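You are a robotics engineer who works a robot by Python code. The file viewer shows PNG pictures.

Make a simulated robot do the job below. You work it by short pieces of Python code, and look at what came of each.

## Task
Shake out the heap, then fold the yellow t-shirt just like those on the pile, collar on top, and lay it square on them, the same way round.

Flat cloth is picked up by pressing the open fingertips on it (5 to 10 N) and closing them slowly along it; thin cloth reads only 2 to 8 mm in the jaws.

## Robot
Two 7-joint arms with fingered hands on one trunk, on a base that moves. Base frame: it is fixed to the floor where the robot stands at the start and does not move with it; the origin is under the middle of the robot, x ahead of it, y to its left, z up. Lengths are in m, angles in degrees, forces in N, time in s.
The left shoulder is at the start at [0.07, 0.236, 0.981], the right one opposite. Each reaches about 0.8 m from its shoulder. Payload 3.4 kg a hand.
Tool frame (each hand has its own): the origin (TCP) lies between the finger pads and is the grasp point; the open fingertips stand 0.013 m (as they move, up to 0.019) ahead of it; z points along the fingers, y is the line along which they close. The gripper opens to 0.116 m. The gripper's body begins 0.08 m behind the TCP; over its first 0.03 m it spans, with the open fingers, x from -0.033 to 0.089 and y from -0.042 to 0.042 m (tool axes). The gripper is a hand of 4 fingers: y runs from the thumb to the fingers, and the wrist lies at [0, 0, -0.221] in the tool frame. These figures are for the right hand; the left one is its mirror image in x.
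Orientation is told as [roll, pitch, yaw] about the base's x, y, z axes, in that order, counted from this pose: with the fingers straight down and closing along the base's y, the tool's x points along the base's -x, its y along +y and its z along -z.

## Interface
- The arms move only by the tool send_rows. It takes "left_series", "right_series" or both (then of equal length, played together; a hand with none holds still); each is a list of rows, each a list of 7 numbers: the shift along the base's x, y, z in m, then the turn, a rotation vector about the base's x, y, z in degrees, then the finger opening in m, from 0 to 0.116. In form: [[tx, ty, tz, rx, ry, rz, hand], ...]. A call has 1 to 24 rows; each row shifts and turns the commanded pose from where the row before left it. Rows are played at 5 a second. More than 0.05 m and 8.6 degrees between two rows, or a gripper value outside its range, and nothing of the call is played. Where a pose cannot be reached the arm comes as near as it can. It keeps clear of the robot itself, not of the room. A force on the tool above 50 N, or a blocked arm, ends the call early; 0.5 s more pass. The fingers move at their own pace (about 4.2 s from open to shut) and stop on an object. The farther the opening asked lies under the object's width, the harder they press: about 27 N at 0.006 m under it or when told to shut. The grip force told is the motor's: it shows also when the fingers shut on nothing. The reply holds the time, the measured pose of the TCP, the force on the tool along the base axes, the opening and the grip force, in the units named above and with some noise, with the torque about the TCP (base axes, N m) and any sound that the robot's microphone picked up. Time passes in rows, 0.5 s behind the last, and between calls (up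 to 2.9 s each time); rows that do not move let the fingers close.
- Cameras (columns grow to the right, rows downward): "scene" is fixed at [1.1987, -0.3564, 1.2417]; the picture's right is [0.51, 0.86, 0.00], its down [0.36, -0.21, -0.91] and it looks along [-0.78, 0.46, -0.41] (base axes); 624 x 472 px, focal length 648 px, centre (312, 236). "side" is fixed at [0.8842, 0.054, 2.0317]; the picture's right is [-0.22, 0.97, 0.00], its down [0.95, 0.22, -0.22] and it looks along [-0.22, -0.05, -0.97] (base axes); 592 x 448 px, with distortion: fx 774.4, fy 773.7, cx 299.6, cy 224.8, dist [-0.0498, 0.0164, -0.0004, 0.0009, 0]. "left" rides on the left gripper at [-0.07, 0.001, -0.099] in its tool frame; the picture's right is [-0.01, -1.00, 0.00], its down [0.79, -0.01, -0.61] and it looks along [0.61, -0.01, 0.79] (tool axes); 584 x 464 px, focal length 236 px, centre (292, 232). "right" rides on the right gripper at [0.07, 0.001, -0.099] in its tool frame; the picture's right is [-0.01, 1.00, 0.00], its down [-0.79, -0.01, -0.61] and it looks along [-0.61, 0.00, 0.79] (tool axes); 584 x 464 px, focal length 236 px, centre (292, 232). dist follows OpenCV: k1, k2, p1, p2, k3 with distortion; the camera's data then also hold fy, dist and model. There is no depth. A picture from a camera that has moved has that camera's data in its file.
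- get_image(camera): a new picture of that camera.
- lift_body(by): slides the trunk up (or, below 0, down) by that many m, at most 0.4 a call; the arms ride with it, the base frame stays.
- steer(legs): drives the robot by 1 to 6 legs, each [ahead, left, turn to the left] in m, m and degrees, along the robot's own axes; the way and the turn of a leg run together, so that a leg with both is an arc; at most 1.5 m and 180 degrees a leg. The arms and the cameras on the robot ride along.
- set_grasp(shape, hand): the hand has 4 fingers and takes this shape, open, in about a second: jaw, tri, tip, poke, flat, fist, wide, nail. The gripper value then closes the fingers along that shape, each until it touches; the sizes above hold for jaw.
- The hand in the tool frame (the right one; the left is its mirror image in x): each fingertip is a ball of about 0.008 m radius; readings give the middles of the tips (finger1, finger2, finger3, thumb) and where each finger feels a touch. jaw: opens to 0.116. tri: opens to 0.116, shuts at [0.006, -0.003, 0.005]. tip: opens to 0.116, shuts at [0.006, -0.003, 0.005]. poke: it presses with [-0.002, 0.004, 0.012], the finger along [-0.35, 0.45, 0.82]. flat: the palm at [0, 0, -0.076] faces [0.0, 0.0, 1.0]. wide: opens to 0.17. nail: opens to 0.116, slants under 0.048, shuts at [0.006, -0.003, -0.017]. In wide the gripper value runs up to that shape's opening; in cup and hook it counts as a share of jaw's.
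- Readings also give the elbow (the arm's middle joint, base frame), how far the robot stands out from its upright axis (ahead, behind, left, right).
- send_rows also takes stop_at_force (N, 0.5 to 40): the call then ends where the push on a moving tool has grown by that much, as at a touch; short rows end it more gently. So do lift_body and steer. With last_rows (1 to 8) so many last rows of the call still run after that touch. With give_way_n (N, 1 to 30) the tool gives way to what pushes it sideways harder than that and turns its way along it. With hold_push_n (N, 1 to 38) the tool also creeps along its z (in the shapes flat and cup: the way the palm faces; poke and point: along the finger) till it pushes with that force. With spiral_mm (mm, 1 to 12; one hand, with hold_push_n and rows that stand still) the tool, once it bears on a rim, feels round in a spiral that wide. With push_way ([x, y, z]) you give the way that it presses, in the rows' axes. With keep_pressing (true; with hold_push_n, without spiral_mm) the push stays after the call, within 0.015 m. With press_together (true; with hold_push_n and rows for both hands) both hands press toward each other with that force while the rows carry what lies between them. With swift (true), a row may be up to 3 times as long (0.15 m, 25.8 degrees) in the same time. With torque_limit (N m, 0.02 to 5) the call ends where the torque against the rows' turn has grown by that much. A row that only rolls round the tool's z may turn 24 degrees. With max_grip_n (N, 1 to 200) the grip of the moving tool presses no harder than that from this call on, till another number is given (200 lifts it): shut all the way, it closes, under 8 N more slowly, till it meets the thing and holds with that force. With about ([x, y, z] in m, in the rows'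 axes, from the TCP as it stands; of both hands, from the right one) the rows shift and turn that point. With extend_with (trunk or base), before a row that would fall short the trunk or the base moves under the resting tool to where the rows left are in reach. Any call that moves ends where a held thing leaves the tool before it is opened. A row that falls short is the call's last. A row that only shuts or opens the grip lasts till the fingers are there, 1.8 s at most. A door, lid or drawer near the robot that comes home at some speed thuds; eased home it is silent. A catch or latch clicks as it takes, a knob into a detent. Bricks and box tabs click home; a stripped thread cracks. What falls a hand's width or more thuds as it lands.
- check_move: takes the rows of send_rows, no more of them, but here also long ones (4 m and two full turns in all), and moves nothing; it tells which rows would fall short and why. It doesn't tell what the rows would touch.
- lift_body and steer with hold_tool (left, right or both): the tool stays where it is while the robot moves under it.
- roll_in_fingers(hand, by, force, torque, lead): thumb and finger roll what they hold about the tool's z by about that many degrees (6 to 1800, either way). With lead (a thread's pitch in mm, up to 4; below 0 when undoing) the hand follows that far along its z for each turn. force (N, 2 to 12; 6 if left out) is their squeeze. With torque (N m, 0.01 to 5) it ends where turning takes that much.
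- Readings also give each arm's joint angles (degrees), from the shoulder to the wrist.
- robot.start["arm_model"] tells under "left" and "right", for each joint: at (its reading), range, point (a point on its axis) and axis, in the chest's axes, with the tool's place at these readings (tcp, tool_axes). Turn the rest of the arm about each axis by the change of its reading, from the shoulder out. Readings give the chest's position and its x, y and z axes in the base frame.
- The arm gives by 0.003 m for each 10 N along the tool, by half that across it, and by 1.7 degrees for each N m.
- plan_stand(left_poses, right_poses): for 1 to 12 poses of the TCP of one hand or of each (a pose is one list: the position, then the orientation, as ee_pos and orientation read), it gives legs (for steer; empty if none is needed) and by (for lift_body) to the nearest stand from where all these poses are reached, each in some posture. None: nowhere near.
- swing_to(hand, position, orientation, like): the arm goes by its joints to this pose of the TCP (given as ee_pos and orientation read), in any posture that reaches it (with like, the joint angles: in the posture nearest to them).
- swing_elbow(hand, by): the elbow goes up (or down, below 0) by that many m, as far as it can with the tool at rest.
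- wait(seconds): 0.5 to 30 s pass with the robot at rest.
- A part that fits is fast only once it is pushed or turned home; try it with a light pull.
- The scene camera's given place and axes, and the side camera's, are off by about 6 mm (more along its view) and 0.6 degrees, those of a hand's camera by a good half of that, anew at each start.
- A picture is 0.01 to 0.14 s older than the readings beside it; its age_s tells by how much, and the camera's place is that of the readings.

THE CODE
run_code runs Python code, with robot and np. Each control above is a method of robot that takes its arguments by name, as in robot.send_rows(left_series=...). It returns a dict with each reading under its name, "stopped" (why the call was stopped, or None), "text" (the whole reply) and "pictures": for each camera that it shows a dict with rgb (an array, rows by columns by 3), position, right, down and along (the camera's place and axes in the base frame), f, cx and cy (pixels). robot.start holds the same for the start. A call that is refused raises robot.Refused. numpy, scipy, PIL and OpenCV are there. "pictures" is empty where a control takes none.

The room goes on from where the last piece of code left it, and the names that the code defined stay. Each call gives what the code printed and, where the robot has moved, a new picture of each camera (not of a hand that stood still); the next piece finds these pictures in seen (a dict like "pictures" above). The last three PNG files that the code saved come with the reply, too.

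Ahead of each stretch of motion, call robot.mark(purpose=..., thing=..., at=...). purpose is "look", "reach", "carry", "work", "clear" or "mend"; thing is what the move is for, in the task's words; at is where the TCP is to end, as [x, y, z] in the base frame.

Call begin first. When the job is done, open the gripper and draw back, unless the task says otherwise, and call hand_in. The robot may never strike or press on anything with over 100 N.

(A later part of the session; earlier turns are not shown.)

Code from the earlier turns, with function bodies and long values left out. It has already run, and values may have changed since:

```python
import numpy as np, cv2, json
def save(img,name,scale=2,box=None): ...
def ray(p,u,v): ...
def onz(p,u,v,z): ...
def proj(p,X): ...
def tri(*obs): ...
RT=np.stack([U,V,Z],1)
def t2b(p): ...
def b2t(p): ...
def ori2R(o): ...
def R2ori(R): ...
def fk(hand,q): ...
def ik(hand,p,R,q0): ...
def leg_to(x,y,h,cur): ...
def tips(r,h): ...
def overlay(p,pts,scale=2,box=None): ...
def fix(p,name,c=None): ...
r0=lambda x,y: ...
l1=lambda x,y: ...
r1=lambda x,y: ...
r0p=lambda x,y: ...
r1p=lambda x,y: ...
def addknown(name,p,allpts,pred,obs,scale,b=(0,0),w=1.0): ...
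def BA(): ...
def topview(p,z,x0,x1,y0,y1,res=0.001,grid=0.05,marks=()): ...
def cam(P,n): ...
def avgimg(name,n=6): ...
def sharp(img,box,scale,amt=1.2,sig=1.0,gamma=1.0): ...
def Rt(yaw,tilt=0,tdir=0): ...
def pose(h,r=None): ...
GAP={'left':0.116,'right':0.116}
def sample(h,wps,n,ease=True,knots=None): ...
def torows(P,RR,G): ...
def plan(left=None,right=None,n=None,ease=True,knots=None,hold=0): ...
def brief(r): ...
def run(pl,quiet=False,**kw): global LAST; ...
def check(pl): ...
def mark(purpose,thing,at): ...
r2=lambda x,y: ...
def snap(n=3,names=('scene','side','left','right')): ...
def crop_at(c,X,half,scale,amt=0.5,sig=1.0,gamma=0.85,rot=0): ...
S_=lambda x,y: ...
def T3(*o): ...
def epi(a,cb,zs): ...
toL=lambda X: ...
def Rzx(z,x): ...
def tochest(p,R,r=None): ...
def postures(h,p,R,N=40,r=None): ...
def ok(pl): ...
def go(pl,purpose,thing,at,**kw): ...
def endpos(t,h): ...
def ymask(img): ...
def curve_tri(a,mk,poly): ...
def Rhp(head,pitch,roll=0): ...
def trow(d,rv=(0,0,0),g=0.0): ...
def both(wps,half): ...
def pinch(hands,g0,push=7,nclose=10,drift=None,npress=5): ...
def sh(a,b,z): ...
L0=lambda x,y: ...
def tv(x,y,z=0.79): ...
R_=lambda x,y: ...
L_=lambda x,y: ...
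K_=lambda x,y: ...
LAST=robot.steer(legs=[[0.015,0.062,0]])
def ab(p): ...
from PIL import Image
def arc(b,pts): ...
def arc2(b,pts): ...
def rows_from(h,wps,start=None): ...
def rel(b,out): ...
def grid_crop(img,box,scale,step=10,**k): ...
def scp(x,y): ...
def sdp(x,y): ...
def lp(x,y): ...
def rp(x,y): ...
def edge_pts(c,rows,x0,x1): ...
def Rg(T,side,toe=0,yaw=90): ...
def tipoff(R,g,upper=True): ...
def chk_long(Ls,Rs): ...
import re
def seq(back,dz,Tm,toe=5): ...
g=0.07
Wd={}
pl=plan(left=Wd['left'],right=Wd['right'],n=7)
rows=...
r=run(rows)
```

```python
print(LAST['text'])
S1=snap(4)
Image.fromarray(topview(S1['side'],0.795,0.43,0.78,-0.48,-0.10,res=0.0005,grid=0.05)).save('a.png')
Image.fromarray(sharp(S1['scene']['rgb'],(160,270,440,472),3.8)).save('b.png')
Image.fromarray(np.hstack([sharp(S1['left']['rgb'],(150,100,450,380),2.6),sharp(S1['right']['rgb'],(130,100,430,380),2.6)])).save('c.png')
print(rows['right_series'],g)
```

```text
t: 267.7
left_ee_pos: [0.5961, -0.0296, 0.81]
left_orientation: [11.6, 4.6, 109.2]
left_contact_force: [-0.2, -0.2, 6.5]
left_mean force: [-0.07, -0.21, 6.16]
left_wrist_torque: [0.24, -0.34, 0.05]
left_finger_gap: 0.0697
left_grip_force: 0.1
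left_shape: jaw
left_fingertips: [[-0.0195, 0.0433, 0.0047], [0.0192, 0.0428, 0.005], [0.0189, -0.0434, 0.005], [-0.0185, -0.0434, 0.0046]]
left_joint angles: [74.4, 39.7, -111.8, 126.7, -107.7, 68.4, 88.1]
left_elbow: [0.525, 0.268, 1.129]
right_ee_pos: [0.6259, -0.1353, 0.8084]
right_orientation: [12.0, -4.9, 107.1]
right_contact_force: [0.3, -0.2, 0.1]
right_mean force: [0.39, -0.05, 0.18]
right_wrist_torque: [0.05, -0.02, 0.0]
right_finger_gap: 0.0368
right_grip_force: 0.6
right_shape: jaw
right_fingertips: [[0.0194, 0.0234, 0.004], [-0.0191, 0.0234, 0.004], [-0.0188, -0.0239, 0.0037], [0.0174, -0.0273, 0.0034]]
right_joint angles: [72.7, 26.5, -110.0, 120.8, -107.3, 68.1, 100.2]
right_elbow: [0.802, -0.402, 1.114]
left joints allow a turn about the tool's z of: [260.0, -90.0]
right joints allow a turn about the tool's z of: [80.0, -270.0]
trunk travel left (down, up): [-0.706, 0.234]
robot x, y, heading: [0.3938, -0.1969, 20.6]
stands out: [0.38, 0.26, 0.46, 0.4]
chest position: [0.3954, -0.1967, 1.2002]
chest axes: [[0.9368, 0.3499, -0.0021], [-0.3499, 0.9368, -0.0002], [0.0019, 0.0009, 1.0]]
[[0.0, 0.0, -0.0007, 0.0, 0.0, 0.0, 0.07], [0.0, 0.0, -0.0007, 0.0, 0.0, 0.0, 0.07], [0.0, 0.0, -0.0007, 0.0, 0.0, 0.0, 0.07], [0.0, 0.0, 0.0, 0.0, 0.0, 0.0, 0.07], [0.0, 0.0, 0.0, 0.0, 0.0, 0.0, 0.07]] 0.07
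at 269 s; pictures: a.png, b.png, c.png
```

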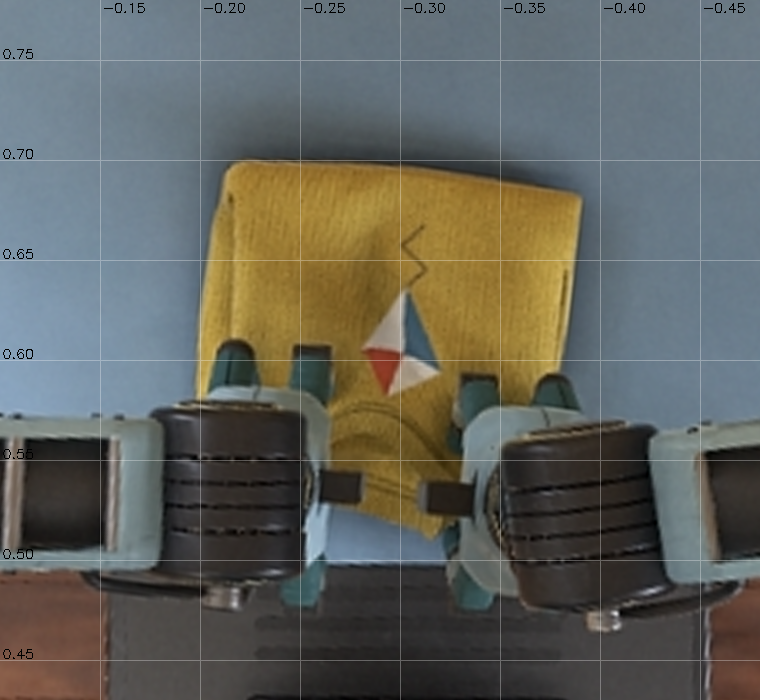

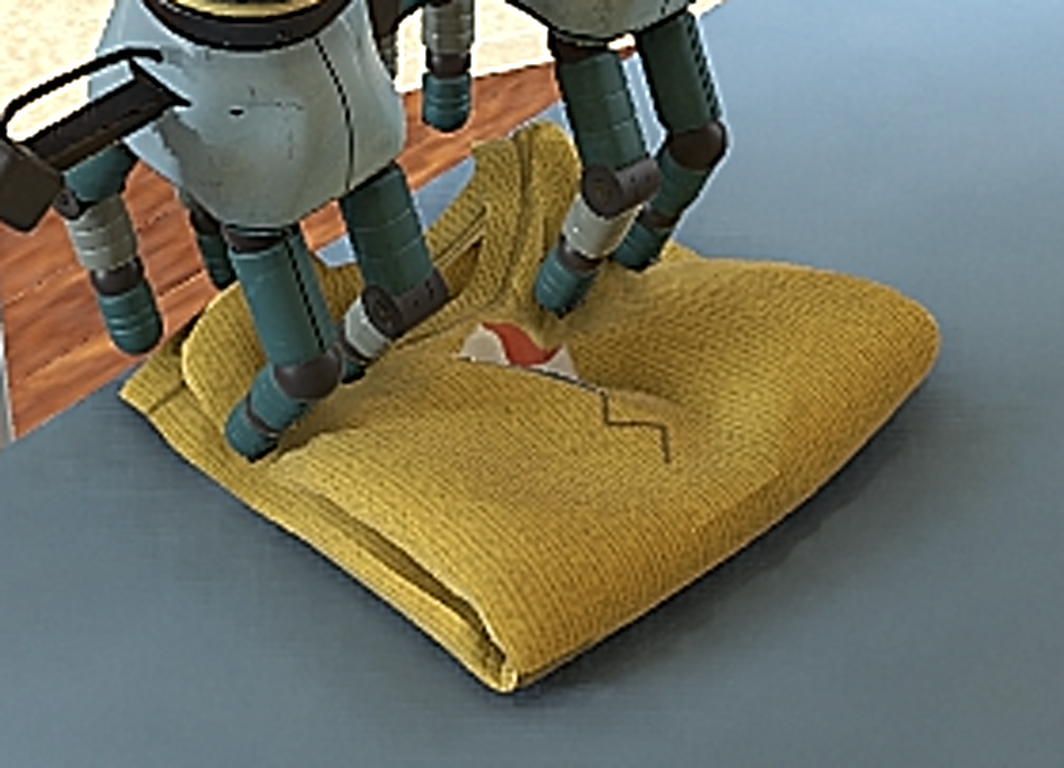

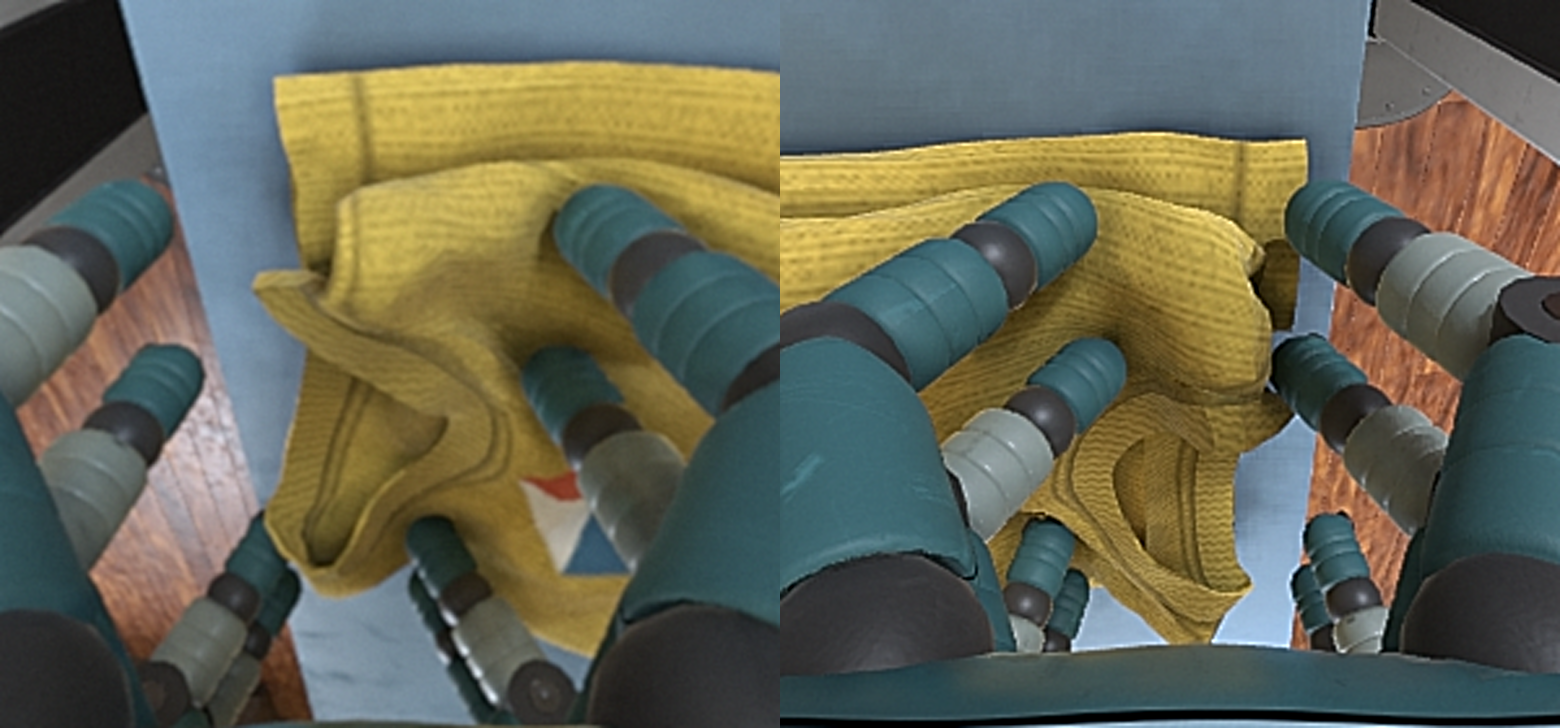

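```python
GAP['right']=0.037
n=8; e=np.diff(0.5*np.linspace(0,1,n+1)+0.5*(0.5-0.5*np.cos(np.pi*np.linspace(0,1,n+1))))
gl=np.linspace(0.074,0.078,n); gr=np.linspace(0.041,0.050,n)
dzr=np.array([-0.002,-0.001,-0.0003,0,0,0,0,0]); dzl=np.array([0.0004,0.0002,0.0001,0.0001,0,0,0,0])
er=np.array([0.08,0.08,0.12,0.16,0.18,0.16,0.13,0.09])
rows={'left_series':[trow((-0.044*e[i]-(0.001 if i==0 else 0),0.001*e[i],dzl[i]),g=gl[i]) for i in range(n)],
      'right_series':[trow((-0.026*er[i],-0.001*er[i],dzr[i]),g=gr[i]) for i in range(n)]}
r=go(rows,'work','folded yellow t-shirt: draw it over the table edge',(0.465,-0.237,0.81))
for h in('left','right'): print(h,(tips(LAST,h)@RT).round(4).tolist())
S1=snap(4)
Image.fromarray(topview(S1['side'],0.795,0.41,0.76,-0.48,-0.10,res=0.0005,grid=0.05)).save('a.png')
Image.fromarray(sharp(S1['scene']['rgb'],(140,260,420,462),3.8)).save('b.png')
Image.fromarray(np.hstack([sharp(S1['left']['rgb'],(150,100,450,380),2.6),sharp(S1['right']['rgb'],(130,100,430,380),2.6)])).save('c.png')
```

```text
t 271.0 stopped None
left [ 0.5009 -0.2371  0.8101] z [-0.21 -0.07 -0.98] y [-0.98  0.04  0.2 ] F [-2.5 -0.8  5.2] gap 0.0802 grip 1.9 q [72, 40, -114, 134, -114, 69, 96]
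right [ 0.512  -0.3486  0.8063] z [-0.19  0.1  -0.98] y [-0.98  0.04  0.2 ] F [1.8 0.9 4.7] gap 0.0512 grip 0.2 q [71, 26, -112, 125, -112, 68, 105]
  | left joints allow a turn about the tool's z of: [280.0, -80.0]
  | right joints allow a turn about the tool's z of: [70.0, -280.0]
left [[0.4535, -0.2165, 0.8133], [0.4532, -0.2539, 0.8167], [0.5493, -0.258, 0.7974], [0.5494, -0.2213, 0.7952]]
right [[0.4769, -0.3654, 0.8057], [0.4804, -0.3275, 0.8098], [0.5473, -0.3311, 0.7967], [0.5437, -0.3689, 0.7926]]
at 271 s; pictures: scene, right, left, side, a.png, b.png, c.png
```

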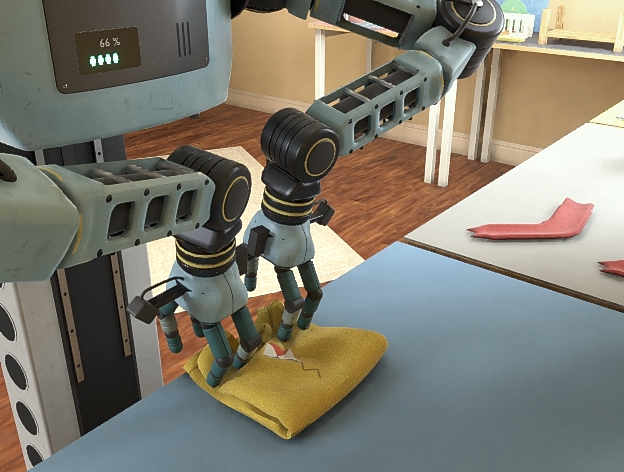

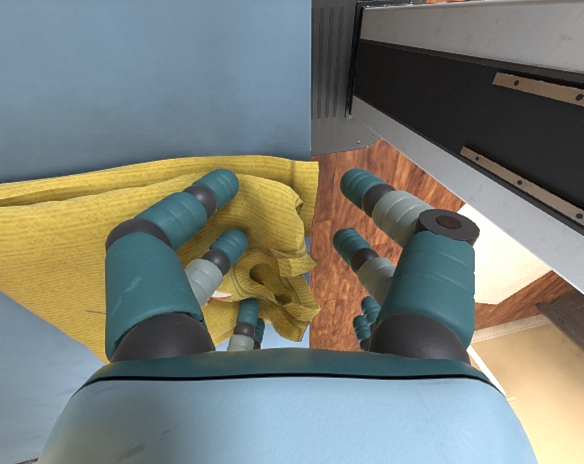

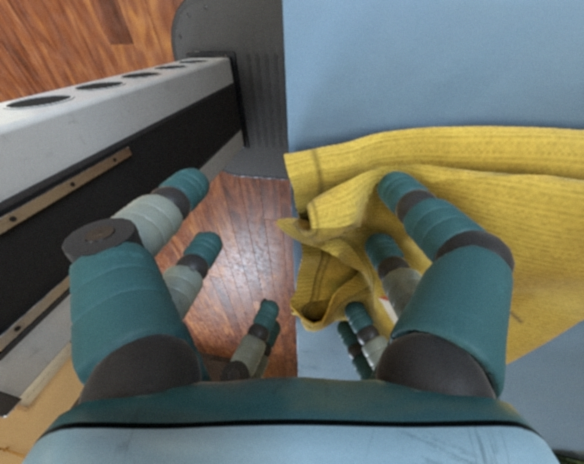

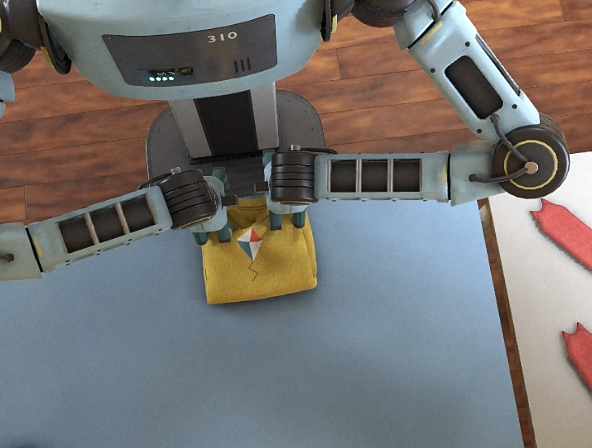

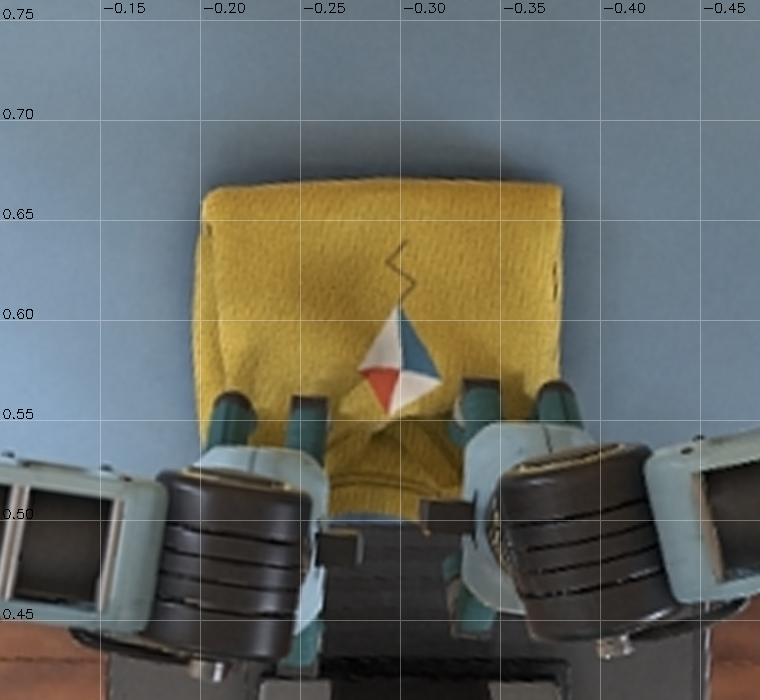

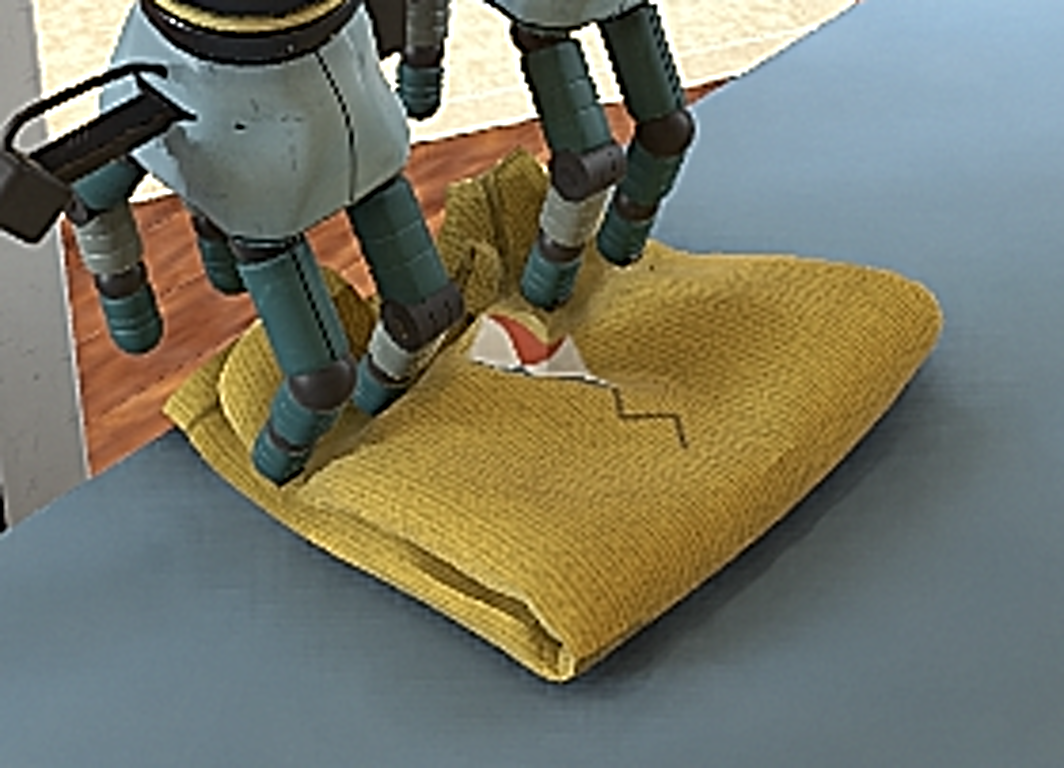

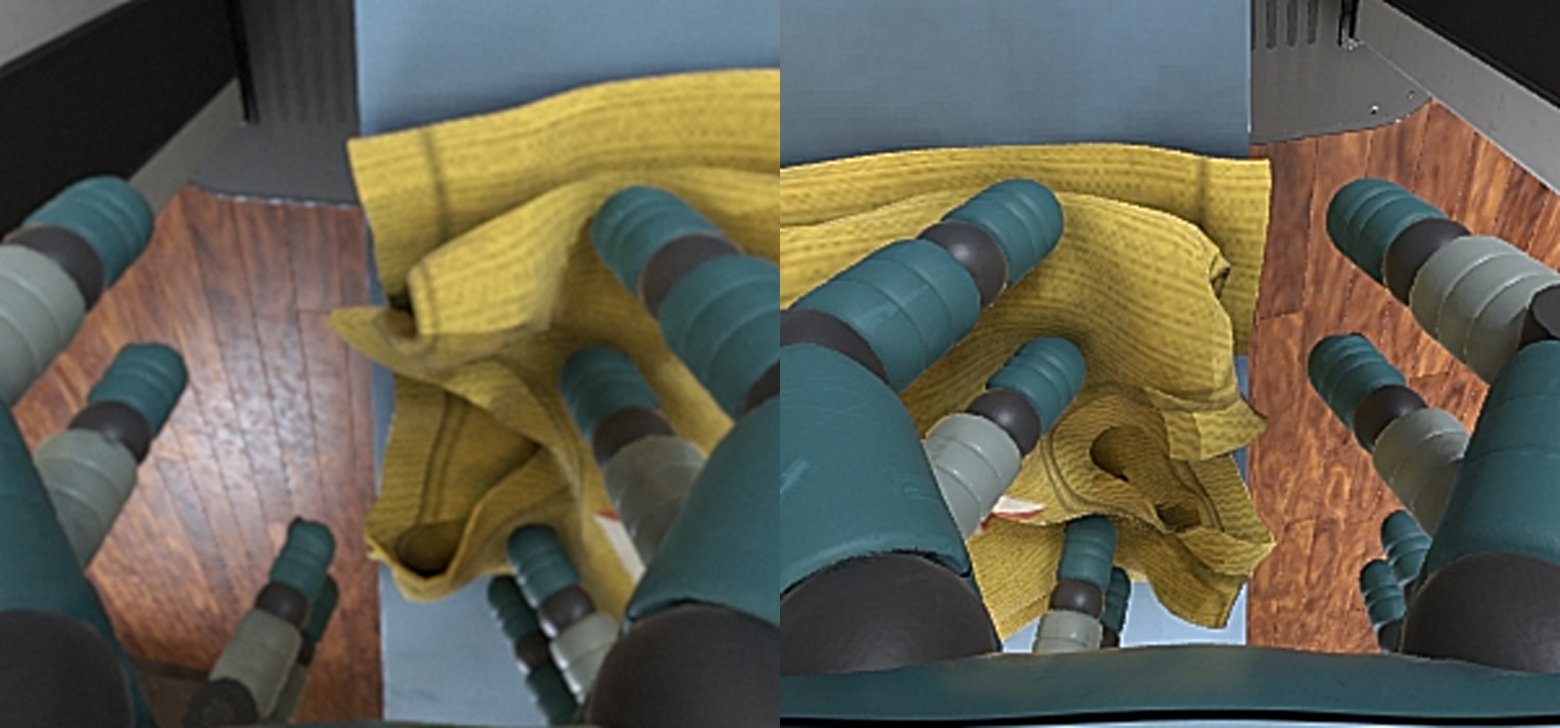

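```python
n=7; e=np.diff(0.5*np.linspace(0,1,n+1)+0.5*(0.5-0.5*np.cos(np.pi*np.linspace(0,1,n+1))))
gl=np.linspace(0.084,0.088,n); gr=np.linspace(0.055,0.060,n)
Wn={}
for h,du,gs,g0,dz in(('left',-0.0445,gl,0.0802,0.0005),('right',-0.041,gr,0.0512,0.0005)):
    p0,R=pose(h); w=[]; s=0
    tip0=p0+tipoff(R,g0)
    for i in range(n):
        s+=e[i]; w.append((tip0+np.array([du*s,0,dz*min(1,s*3)])-tipoff(R,gs[i]),R,gs[i]))
    w.append(w[-1])
    p=w[-1][0]; out=1 if h=='left' else -1
    for dzz,duu,T in((0.006,0.001,-12),(0.018,0.004,-14),(0.034,0.008,-16),(0.048,0.012,-18),(0.056,0.014,-19)):
        w.append((p+np.array([duu,out*dzz*0.1,dzz]),Rg(T,h,5,yaw=87.5),gs[-1]))
    Wn[h]=w
full={h+'_series':rows_from(h,Wn[h]) for h in Wn}
print(ok(full))
r=go(full,'work','folded yellow t-shirt: draw it over the table edge',Wn['left'][-1][0])
if r:
    for h in('left','right'): print(h,(tips(LAST,h)@RT).round(4).tolist())
    S1=snap(4)
    Image.fromarray(topview(S1['side'],0.795,0.39,0.74,-0.48,-0.10,res=0.0005,grid=0.05)).save('a.png')
    Image.fromarray(sharp(S1['scene']['rgb'],(110,250,390,452),3.8)).save('b.png')
    Image.fromarray(np.hstack([sharp(S1['left']['rgb'],(150,100,450,380),2.6),sharp(S1['right']['rgb'],(130,100,430,380),2.6)])).save('c.png')
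```

```text
(True, 'every row is in reach')
t 274.6 stopped None
left [ 0.467  -0.2314  0.8668] z [-0.33 -0.08 -0.94] y [-0.94  0.04  0.33] F [-1.4 -1.5  1.1] gap 0.0888 grip 0.0 q [76, 44, -109, 142, -101, 73, 96]
right [ 0.48   -0.3542  0.8622] z [-0.33  0.1  -0.94] y [-0.94  0.04  0.34] F [ 0.7  0.2 -1.6] gap 0.0602 grip 0.0 q [74, 30, -106, 132, -98, 72, 105]
  | left joints allow a turn about the tool's z of: [270.0, -80.0]
  | right joints allow a turn about the tool's z of: [70.0, -270.0]
left [[0.4171, -0.2104, 0.878], [0.4167, -0.2482, 0.8809], [0.5136, -0.2525, 0.8473], [0.5149, -0.2156, 0.8436]]
right [[0.4413, -0.3712, 0.8689], [0.4448, -0.3327, 0.8715], [0.5162, -0.3364, 0.8465], [0.5123, -0.3741, 0.8429]]
at 275 s; pictures: scene, right, left, side, a.png, b.png, c.png
```

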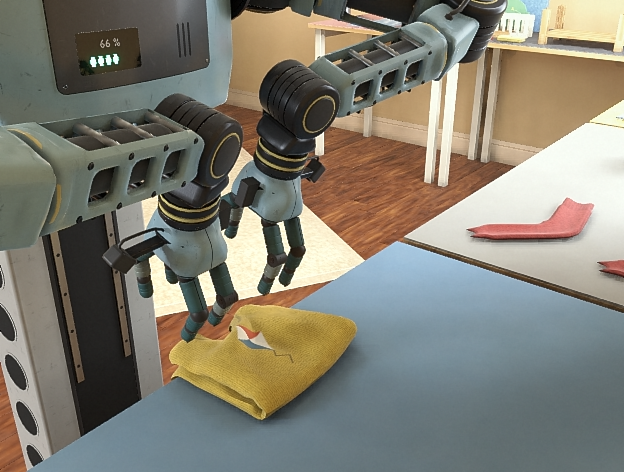

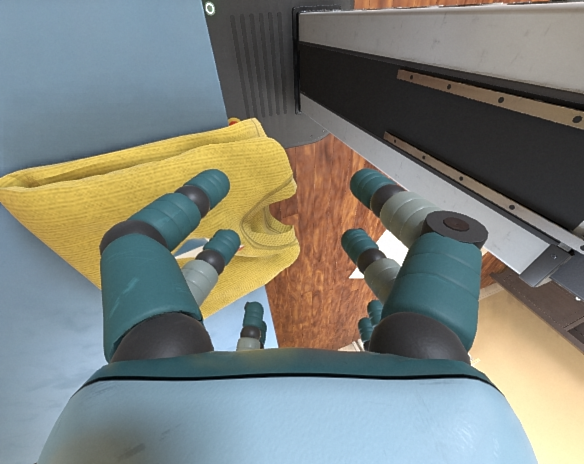

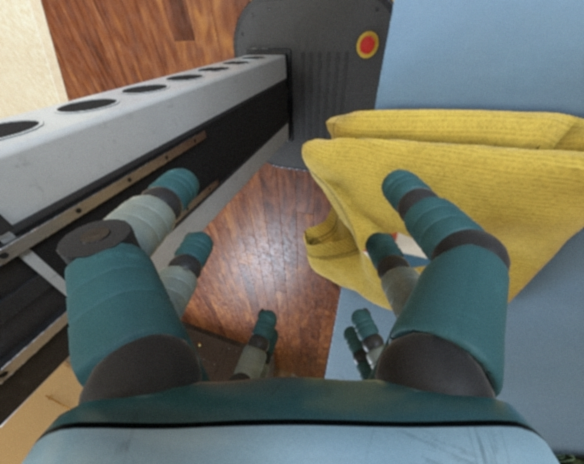

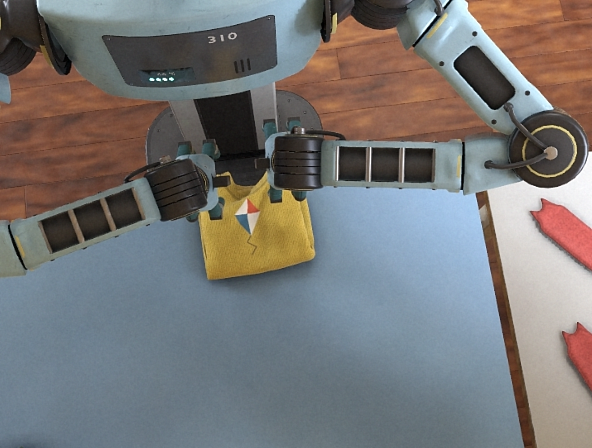

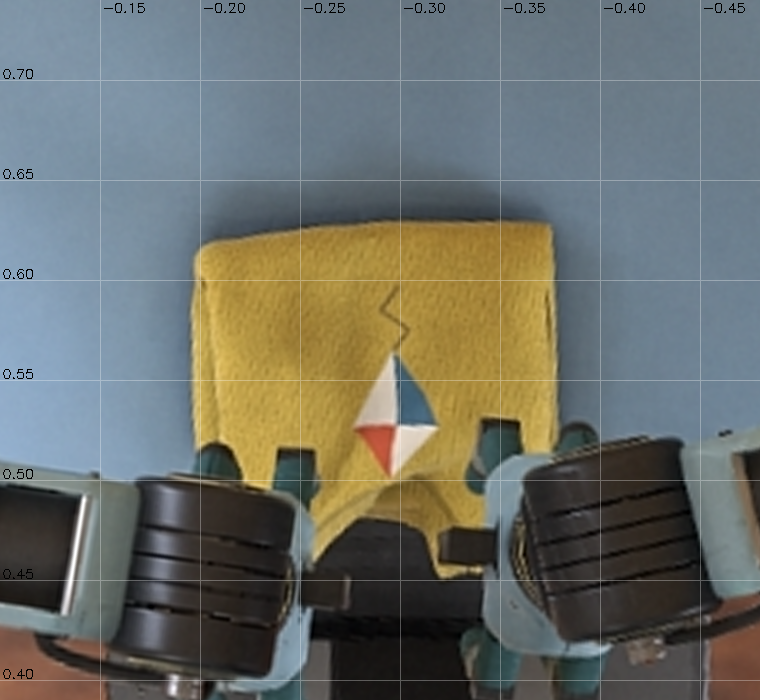

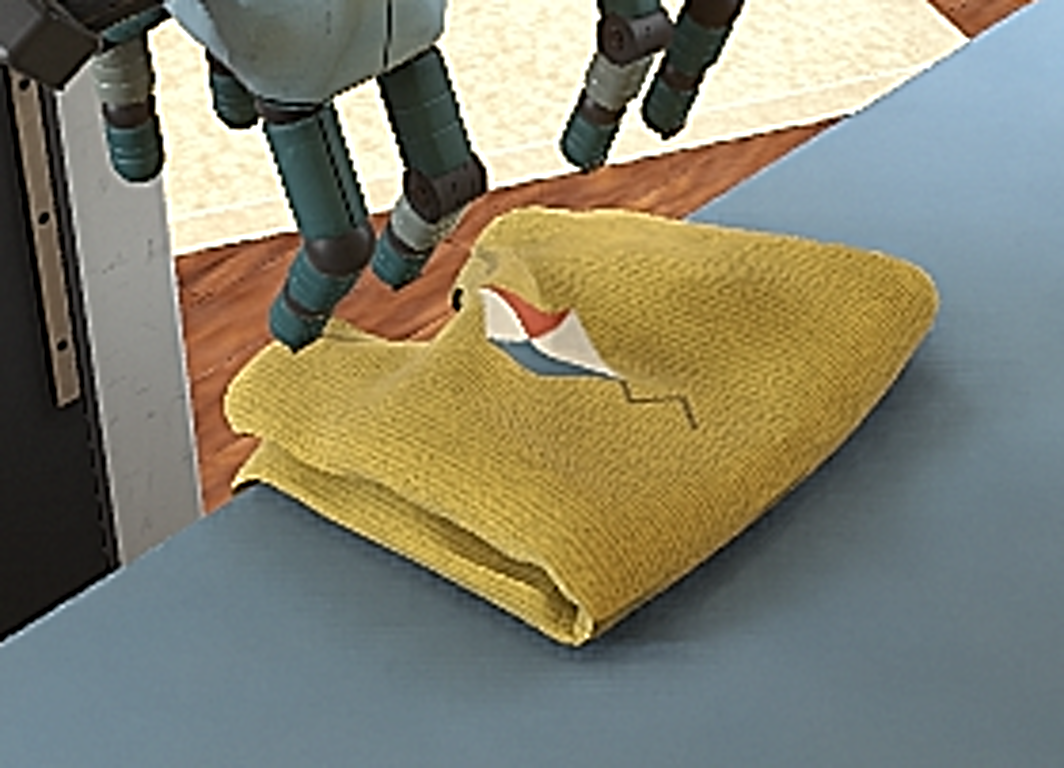

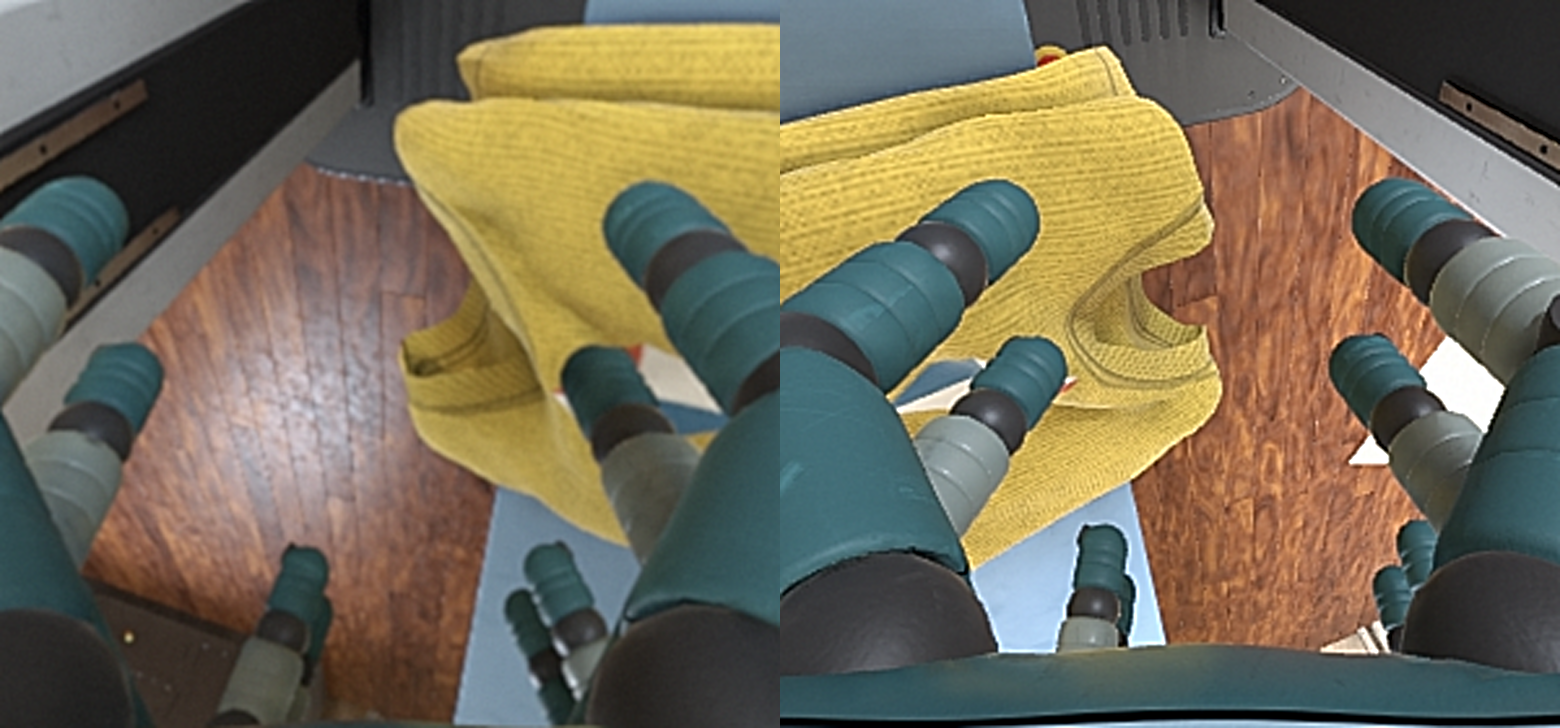

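```python
ims=[]
for k in('left','right','scene','side'):
    im=topview(S1[k],0.0,-1.0,0.6,-1.3,0.6,res=0.004,grid=0.2)
    c=lambda u,v:(int((0.6-v)/0.004),int((0.6-u)/0.004))
    cv2.rectangle(im,c(0.2,-0.10),c(-0.33,-0.55),(255,0,0),1)
    ims.append(im)
Image.fromarray(np.vstack([np.hstack(ims[:2]),np.hstack(ims[2:])])).save('a.png')
Image.fromarray(np.hstack([sharp(S1['left']['rgb'],(0,0,584,464),1.4,gamma=0.8),sharp(S1['right']['rgb'],(0,0,584,464),1.4,gamma=0.8)])).save('b.png')
st=robot.start['pictures']
Image.fromarray(np.hstack([st['scene']['rgb'][:448],st['side']['rgb']])).save('c.png')
```

```text
at 275 s; pictures: a.png, b.png, c.png
```

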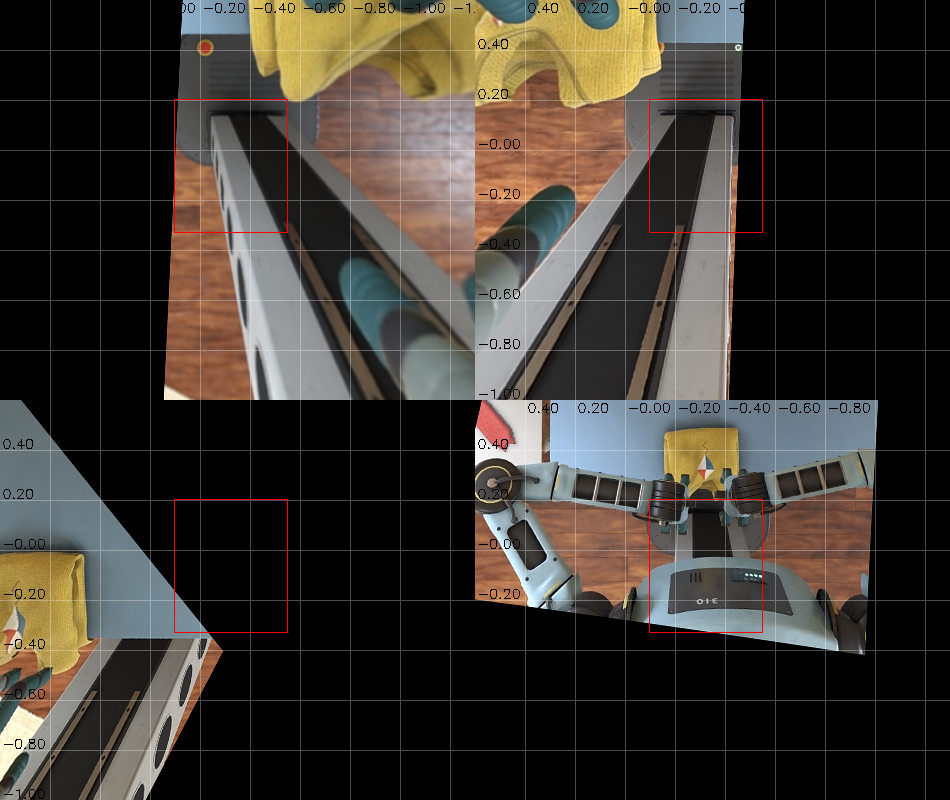

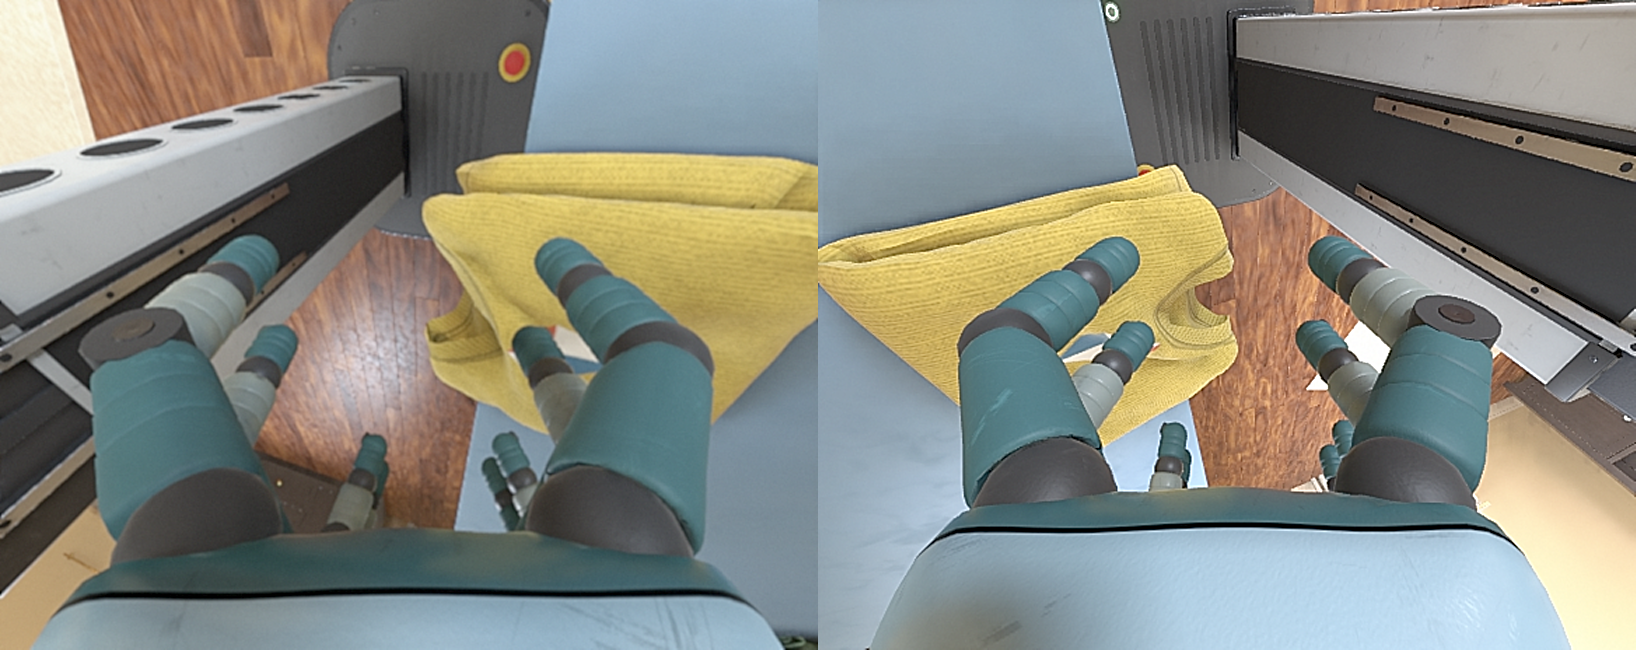

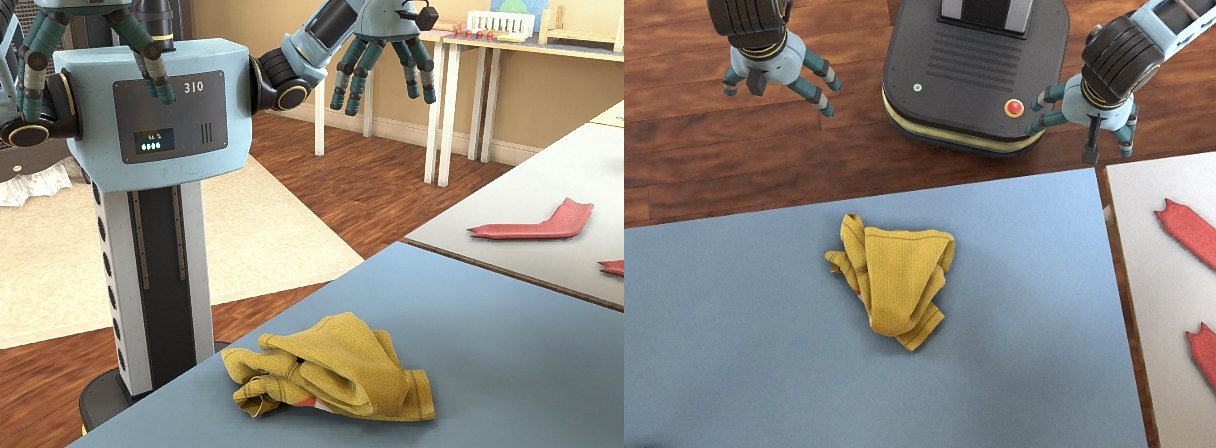

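```python
def seq2(back,dz,Tm,lat=0,toe=5,pile=None):
    W={}
    for h,v in(('left',-0.228),('right',-0.342)):
        off=np.array([back,lat,dz]); w=[]
        for (u,z,T,g) in [(0.36,0.79,Tm-15,0.09),(0.42,0.785,Tm,0.09),(0.475,0.785,Tm,0.09),(0.475,0.79,Tm,0.01),(0.50,0.87,Tm-10,0.01),(0.58,0.97,40,0.01)]:
            w.append((np.array([u,v,z])+off,Rg(T,h,toe),g))
        W[h]=w
    return W
for Tm in (65,75):
 for back in (0.30,0.35,0.40,0.45):
  for dz in (0.1,0.15,0.2):
    W=seq2(back,dz,Tm,lat=0)
    print(Tm,back,dz,chk_long(W['left'],W['right'])[:130])
```

```text
65 0.3 0.1 left hand would fall short: row 1, 2, 3, 4 (row 1: joint 4 at its end (1 is at the shoulder); short by 0.168 m and 60.0 degrees; a
65 0.3 0.15 left hand would fall short: row 1, 2, 3, 4 (row 1: joint 4 at its end (1 is at the shoulder); short by 0.183 m and 62.0 degrees; a
65 0.3 0.2 left hand would fall short: row 1, 2, 3, 4, 5 (row 1: joint 4 at its end (1 is at the shoulder); short by 0.208 m and 64.0 degrees
65 0.35 0.1 left hand would fall short: row 1, 2, 3, 4 (row 1: joint 4 at its end (1 is at the shoulder); short by 0.18 m and 51.0 degrees; an
65 0.35 0.15 left hand would fall short: row 1, 2, 3, 4 (row 1: joint 4 at its end (1 is at the shoulder); short by 0.213 m and 59.0 degrees; a
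65 0.35 0.2 left hand would fall short: row 1, 2, 3 (row 1: joint 4 at its end (1 is at the shoulder); short by 0.239 m and 61.0 degrees; anot
65 0.4 0.1 left hand would fall short: row 2, 3, 4 (row 2: joint 3, 5 at its end (1 is at the shoulder); short by 0.045 m and 11.0 degrees; a
65 0.4 0.15 left hand would fall short: row 2, 3, 4 (row 2: joint 3, 5 at its end (1 is at the shoulder); short by 0.02 m and 5.0 degrees; ano
65 0.4 0.2 left hand would fall short: row 1 (row 1: joint 4 at its end (1 is at the shoulder); short by 0.234 m and 51.0 degrees; another po
65 0.45 0.1 left hand would fall short: row 2, 3, 4 (row 2: joint 3, 5 at its end (1 is at the shoulder); short by 0.039 m and 9.0 degrees; an
65 0.45 0.15 left hand would fall short: row 2, 3, 4 (row 2: joint 3, 5 at its end (1 is at the shoulder); short by 0.016 m and 4.0 degrees; an
65 0.45 0.2 every row is in reach
75 0.3 0.1 left hand would fall short: row 1, 2, 3, 4, 5 (row 1: joint 4 at its end (1 is at the shoulder); short by 0.174 m and 71.0 degrees
75 0.3 0.15 left hand would fall short: row 1, 2, 3, 4, 5 (row 1: joint 4 at its end (1 is at the shoulder); short by 0.189 m and 73.0 degrees
75 0.3 0.2 left hand would fall short: row 1, 2, 3, 4, 5 (row 1: joint 4 at its end (1 is at the shoulder); short by 0.213 m and 74.0 degrees
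75 0.35 0.1 left hand would fall short: row 1, 2, 3, 4, 5 (row 1: joint 4 at its end (1 is at the shoulder); short by 0.206 m and 67.0 degrees
75 0.35 0.15 left hand would fall short: row 1, 2, 3, 4, 5 (row 1: joint 4 at its end (1 is at the shoulder); short by 0.225 m and 70.0 degrees
75 0.35 0.2 left hand would fall short: row 1, 2, 3, 4 (row 1: joint 4 at its end (1 is at the shoulder); short by 0.244 m and 71.0 degrees; a
75 0.4 0.1 left hand would fall short: row 1, 2, 3, 4, 5 (row 1: joint 3, 5 at its end (1 is at the shoulder); short by 0.027 m and 7.0 degre
75 0.4 0.15 left hand would fall short: row 1, 2, 3, 4, 5 (row 1: joint 4 at its end (1 is at the shoulder); short by 0.24 m and 64.0 degrees;
75 0.4 0.2 left hand would fall short: row 1, 2, 3, 4 (row 1: joint 4 at its end (1 is at the shoulder); short by 0.275 m and 68.0 degrees; a
75 0.45 0.1 left hand would fall short: row 1, 2, 3, 4, 5 (row 1: joint 3, 5 at its end (1 is at the shoulder); short by 0.023 m and 6.0 degre
75 0.45 0.15 left hand would fall short: row 2, 3, 4, 5 (row 2: joint 3, 5 at its end (1 is at the shoulder); short by 0.058 m and 14.0 degrees
75 0.45 0.2 left hand would fall short: row 2, 3, 4 (row 2: joint 3, 5 at its end (1 is at the shoulder); short by 0.03 m and 8.0 degrees; ano
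at 275 s; pictures: scene, side
```

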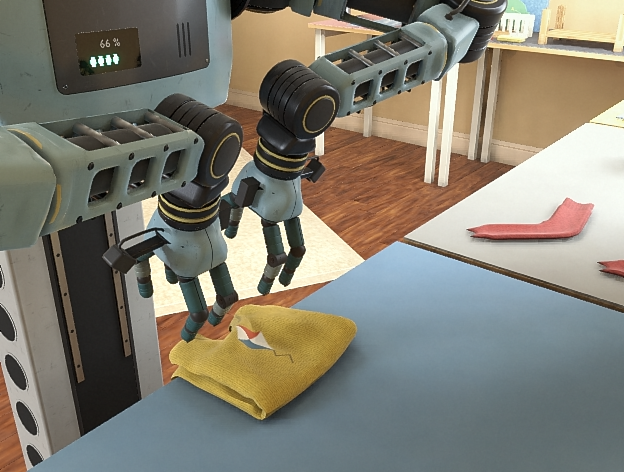

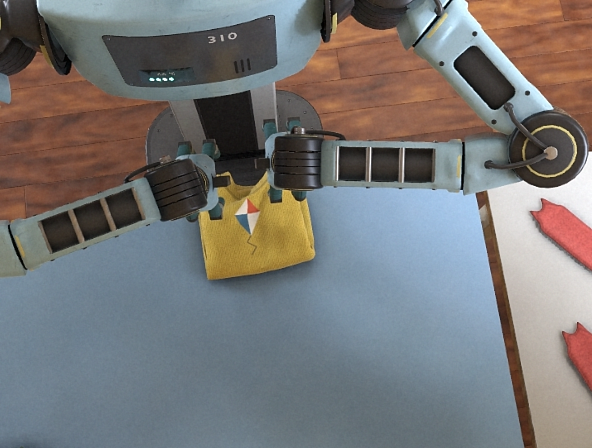

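```python
def seq2(back,dz,Tm,lat=0,toe=5):
    W={}
    for h,v in(('left',-0.228),('right',-0.342)):
        off=np.array([back,lat,dz]); p0,_=pose(h); w=[(p0+np.array([0.2,lat/2,0.0+dz*0.3]),Rg(15,h,toe),0.09)]
        for (u,z,T,g) in [(0.41,0.81,Tm-12,0.09),(0.46,0.785,Tm,0.09),(0.50,0.785,Tm,0.06),(0.48,0.79,Tm,0.01),(0.50,0.87,Tm-10,0.01),(0.56,0.97,40,0.01)]:
            w.append((np.array([u,v,z])+off,Rg(T,h,toe),g))
        W[h]=w
    return W
for Tm,toe in ((58,5),(65,5),(65,12),(72,12)):
 for back in (0.35,0.40,0.45,0.5):
  res=[]
  for dz in (0.1,0.15,0.2,0.25):
    W=seq2(back,dz,Tm,lat=-0.04,toe=toe)
    t=chk_long(W['left'],W['right']); m=re.search(r'(left|right) hand would fall short: row ([\d, ]+) \(row \d+: ([^;(]*).*?short by ([\d.]+) m and ([\d.]+)',t)
    res.append('OK' if not m else '%s r%s %s %s'%(m.group(1)[0],m.group(2).replace(' ',''),m.group(3)[:12],m.group(5)))
  print(Tm,toe,back,res)
```

```text
58 5 0.35 ['OK', 'OK', 'OK', 'OK']
58 5 0.4 ['OK', 'OK', 'OK', 'OK']
58 5 0.45 ['OK', 'OK', 'OK', 'OK']
58 5 0.5 ['OK', 'OK', 'l r7 the arm is s 1.0', 'l r7 the arm is s 1.0']
65 5 0.35 ['l r3,4,5 joint 3, 5 a 2.0', 'OK', 'OK', 'OK']
65 5 0.4 ['l r3,4,5 joint 3, 5 a 2.0', 'OK', 'OK', 'OK']
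65 5 0.45 ['l r3,5 joint 3, 5 a 2.0', 'OK', 'OK', 'OK']
65 5 0.5 ['OK', 'OK', 'l r7 the arm is s 1.0', 'l r7 the arm is s 2.0']
65 12 0.35 ['l r3,4,5,6 joint 3, 5 a 12.0', 'l r3,4,5 joint 3, 5 a 6.0', 'l r3,4,5 joint 3, 5 a 1.0', 'OK']
65 12 0.4 ['l r3,4,5,6 joint 3, 5 a 12.0', 'l r3,4,5 joint 3, 5 a 7.0', 'l r3,4,5 joint 3, 5 a 2.0', 'OK']
65 12 0.45 ['l r3,4,5,6 joint 3, 5 a 11.0', 'l r3,4,5 joint 5 at i 7.0', 'l r3,4 joint 5 at i 3.0', 'OK']
65 12 0.5 ['l r3,4,5 joint 5 at i 10.0', 'l r3,4,5 joint 5 at i 6.0', 'l r3,5,7 joint 5 at i 2.0', 'l r7 the arm is s 2.0']
72 12 0.35 ['l r2,3,4,5,6 joint 3, 5 a 8.0', 'l r3,4,5,6 joint 3, 5 a 11.0', 'l r3,4,5 joint 3, 5 a 6.0', 'l r3,4,5 joint 3, 5 a 1.0']
72 12 0.4 ['l r2,3,4,5,6 joint 3, 5 a 8.0', 'l r3,4,5,6 joint 3, 5 a 12.0', 'l r3,4,5 joint 3, 5 a 7.0', 'l r3,4,5 joint 3, 5 a 2.0']
72 12 0.45 ['l r2,3,4,5,6 joint 5 at i 8.0', 'l r3,4,5,6 joint 3, 5 a 12.0', 'l r3,4,5 joint 5 at i 9.0', 'l r3,4,5 joint 3, 5 a 3.0']
72 12 0.5 ['l r2,3,4,5,6 joint 5 at i 7.0', 'l r3,4,5,6 joint 5 at i 12.0', 'l r3,4,5,7 joint 5 at i 8.0', 'l r3,4,5,7 joint 5 at i 4.0']
at 275 s; pictures: scene, side
```

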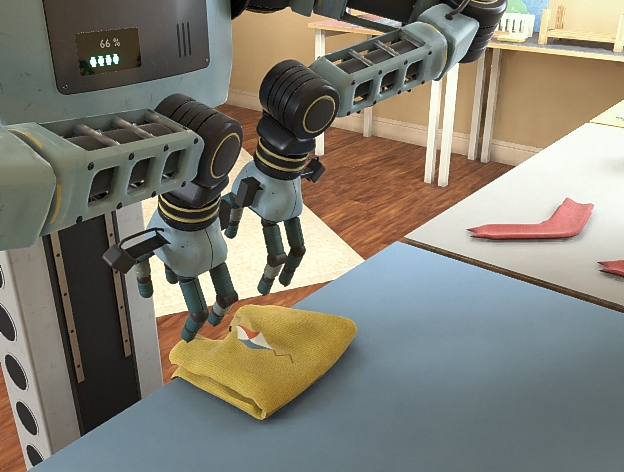

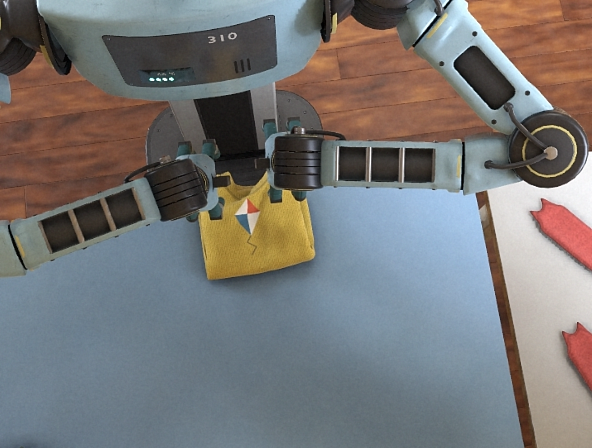

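```python
mark('reach','folded yellow t-shirt: overhanging collar end',(0.475,-0.228,0.787))
LAST=robot.steer(legs=[[-0.36,0.04,0]]); brief(LAST); print(b2t(LAST['chest position']),LAST['robot x, y, heading'])
if not LAST['stopped']:
    LAST=robot.lift_body(by=-0.17); brief(LAST); print(b2t(LAST['chest position']))
    W={}
    for h,v in(('left',-0.222),('right',-0.348)):
        p0,_=pose(h)
        W[h]=[(np.array([p0[0]+0.17,(p0[1]+v)/2,p0[2]+0.035]),Rg(15,h,4),0.09),(np.array([0.365,v,0.775]),Rg(45,h,3),0.09),(np.array([0.415,v,0.785]),Rg(62,h,3),0.09)]
    pl=plan(**W); print(len(pl['left_series']),ok(pl))
```

```text
t 277.4 stopped None
left [ 0.1067 -0.1901  0.8669] z [-0.33 -0.08 -0.94] y [-0.94  0.04  0.33] F [-0.5 -1.   1.3] gap 0.0888 grip 0.1 q [76, 44, -109, 142, -101, 73, 96]
right [ 0.1203 -0.3129  0.8627] z [-0.33  0.1  -0.94] y [-0.94  0.04  0.34] F [ 0.9  0.9 -0.3] gap 0.0602 grip 0.0 q [74, 30, -106, 132, -98, 72, 105]
[-0.05973468 -0.2828446   1.1996    ] [0.0444, -0.2862, 20.9]
t 280.0 stopped None
left [ 0.1071 -0.1904  0.6978] z [-0.33 -0.08 -0.94] y [-0.94  0.04  0.33] F [-1.7 -1.2  2. ] gap 0.0888 grip 0.0 q [76, 44, -109, 142, -100, 73, 96]
right [ 0.1202 -0.313   0.6936] z [-0.33  0.1  -0.94] y [-0.94  0.04  0.34] F [ 0.5  0.7 -0.3] gap 0.0602 grip 0.1 q [74, 30, -106, 132, -98, 72, 105]
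[-0.05917341 -0.28305669  1.0292    ]
13 (True, 'every row is in reach')
at 280 s; pictures: scene, right, left, side
```

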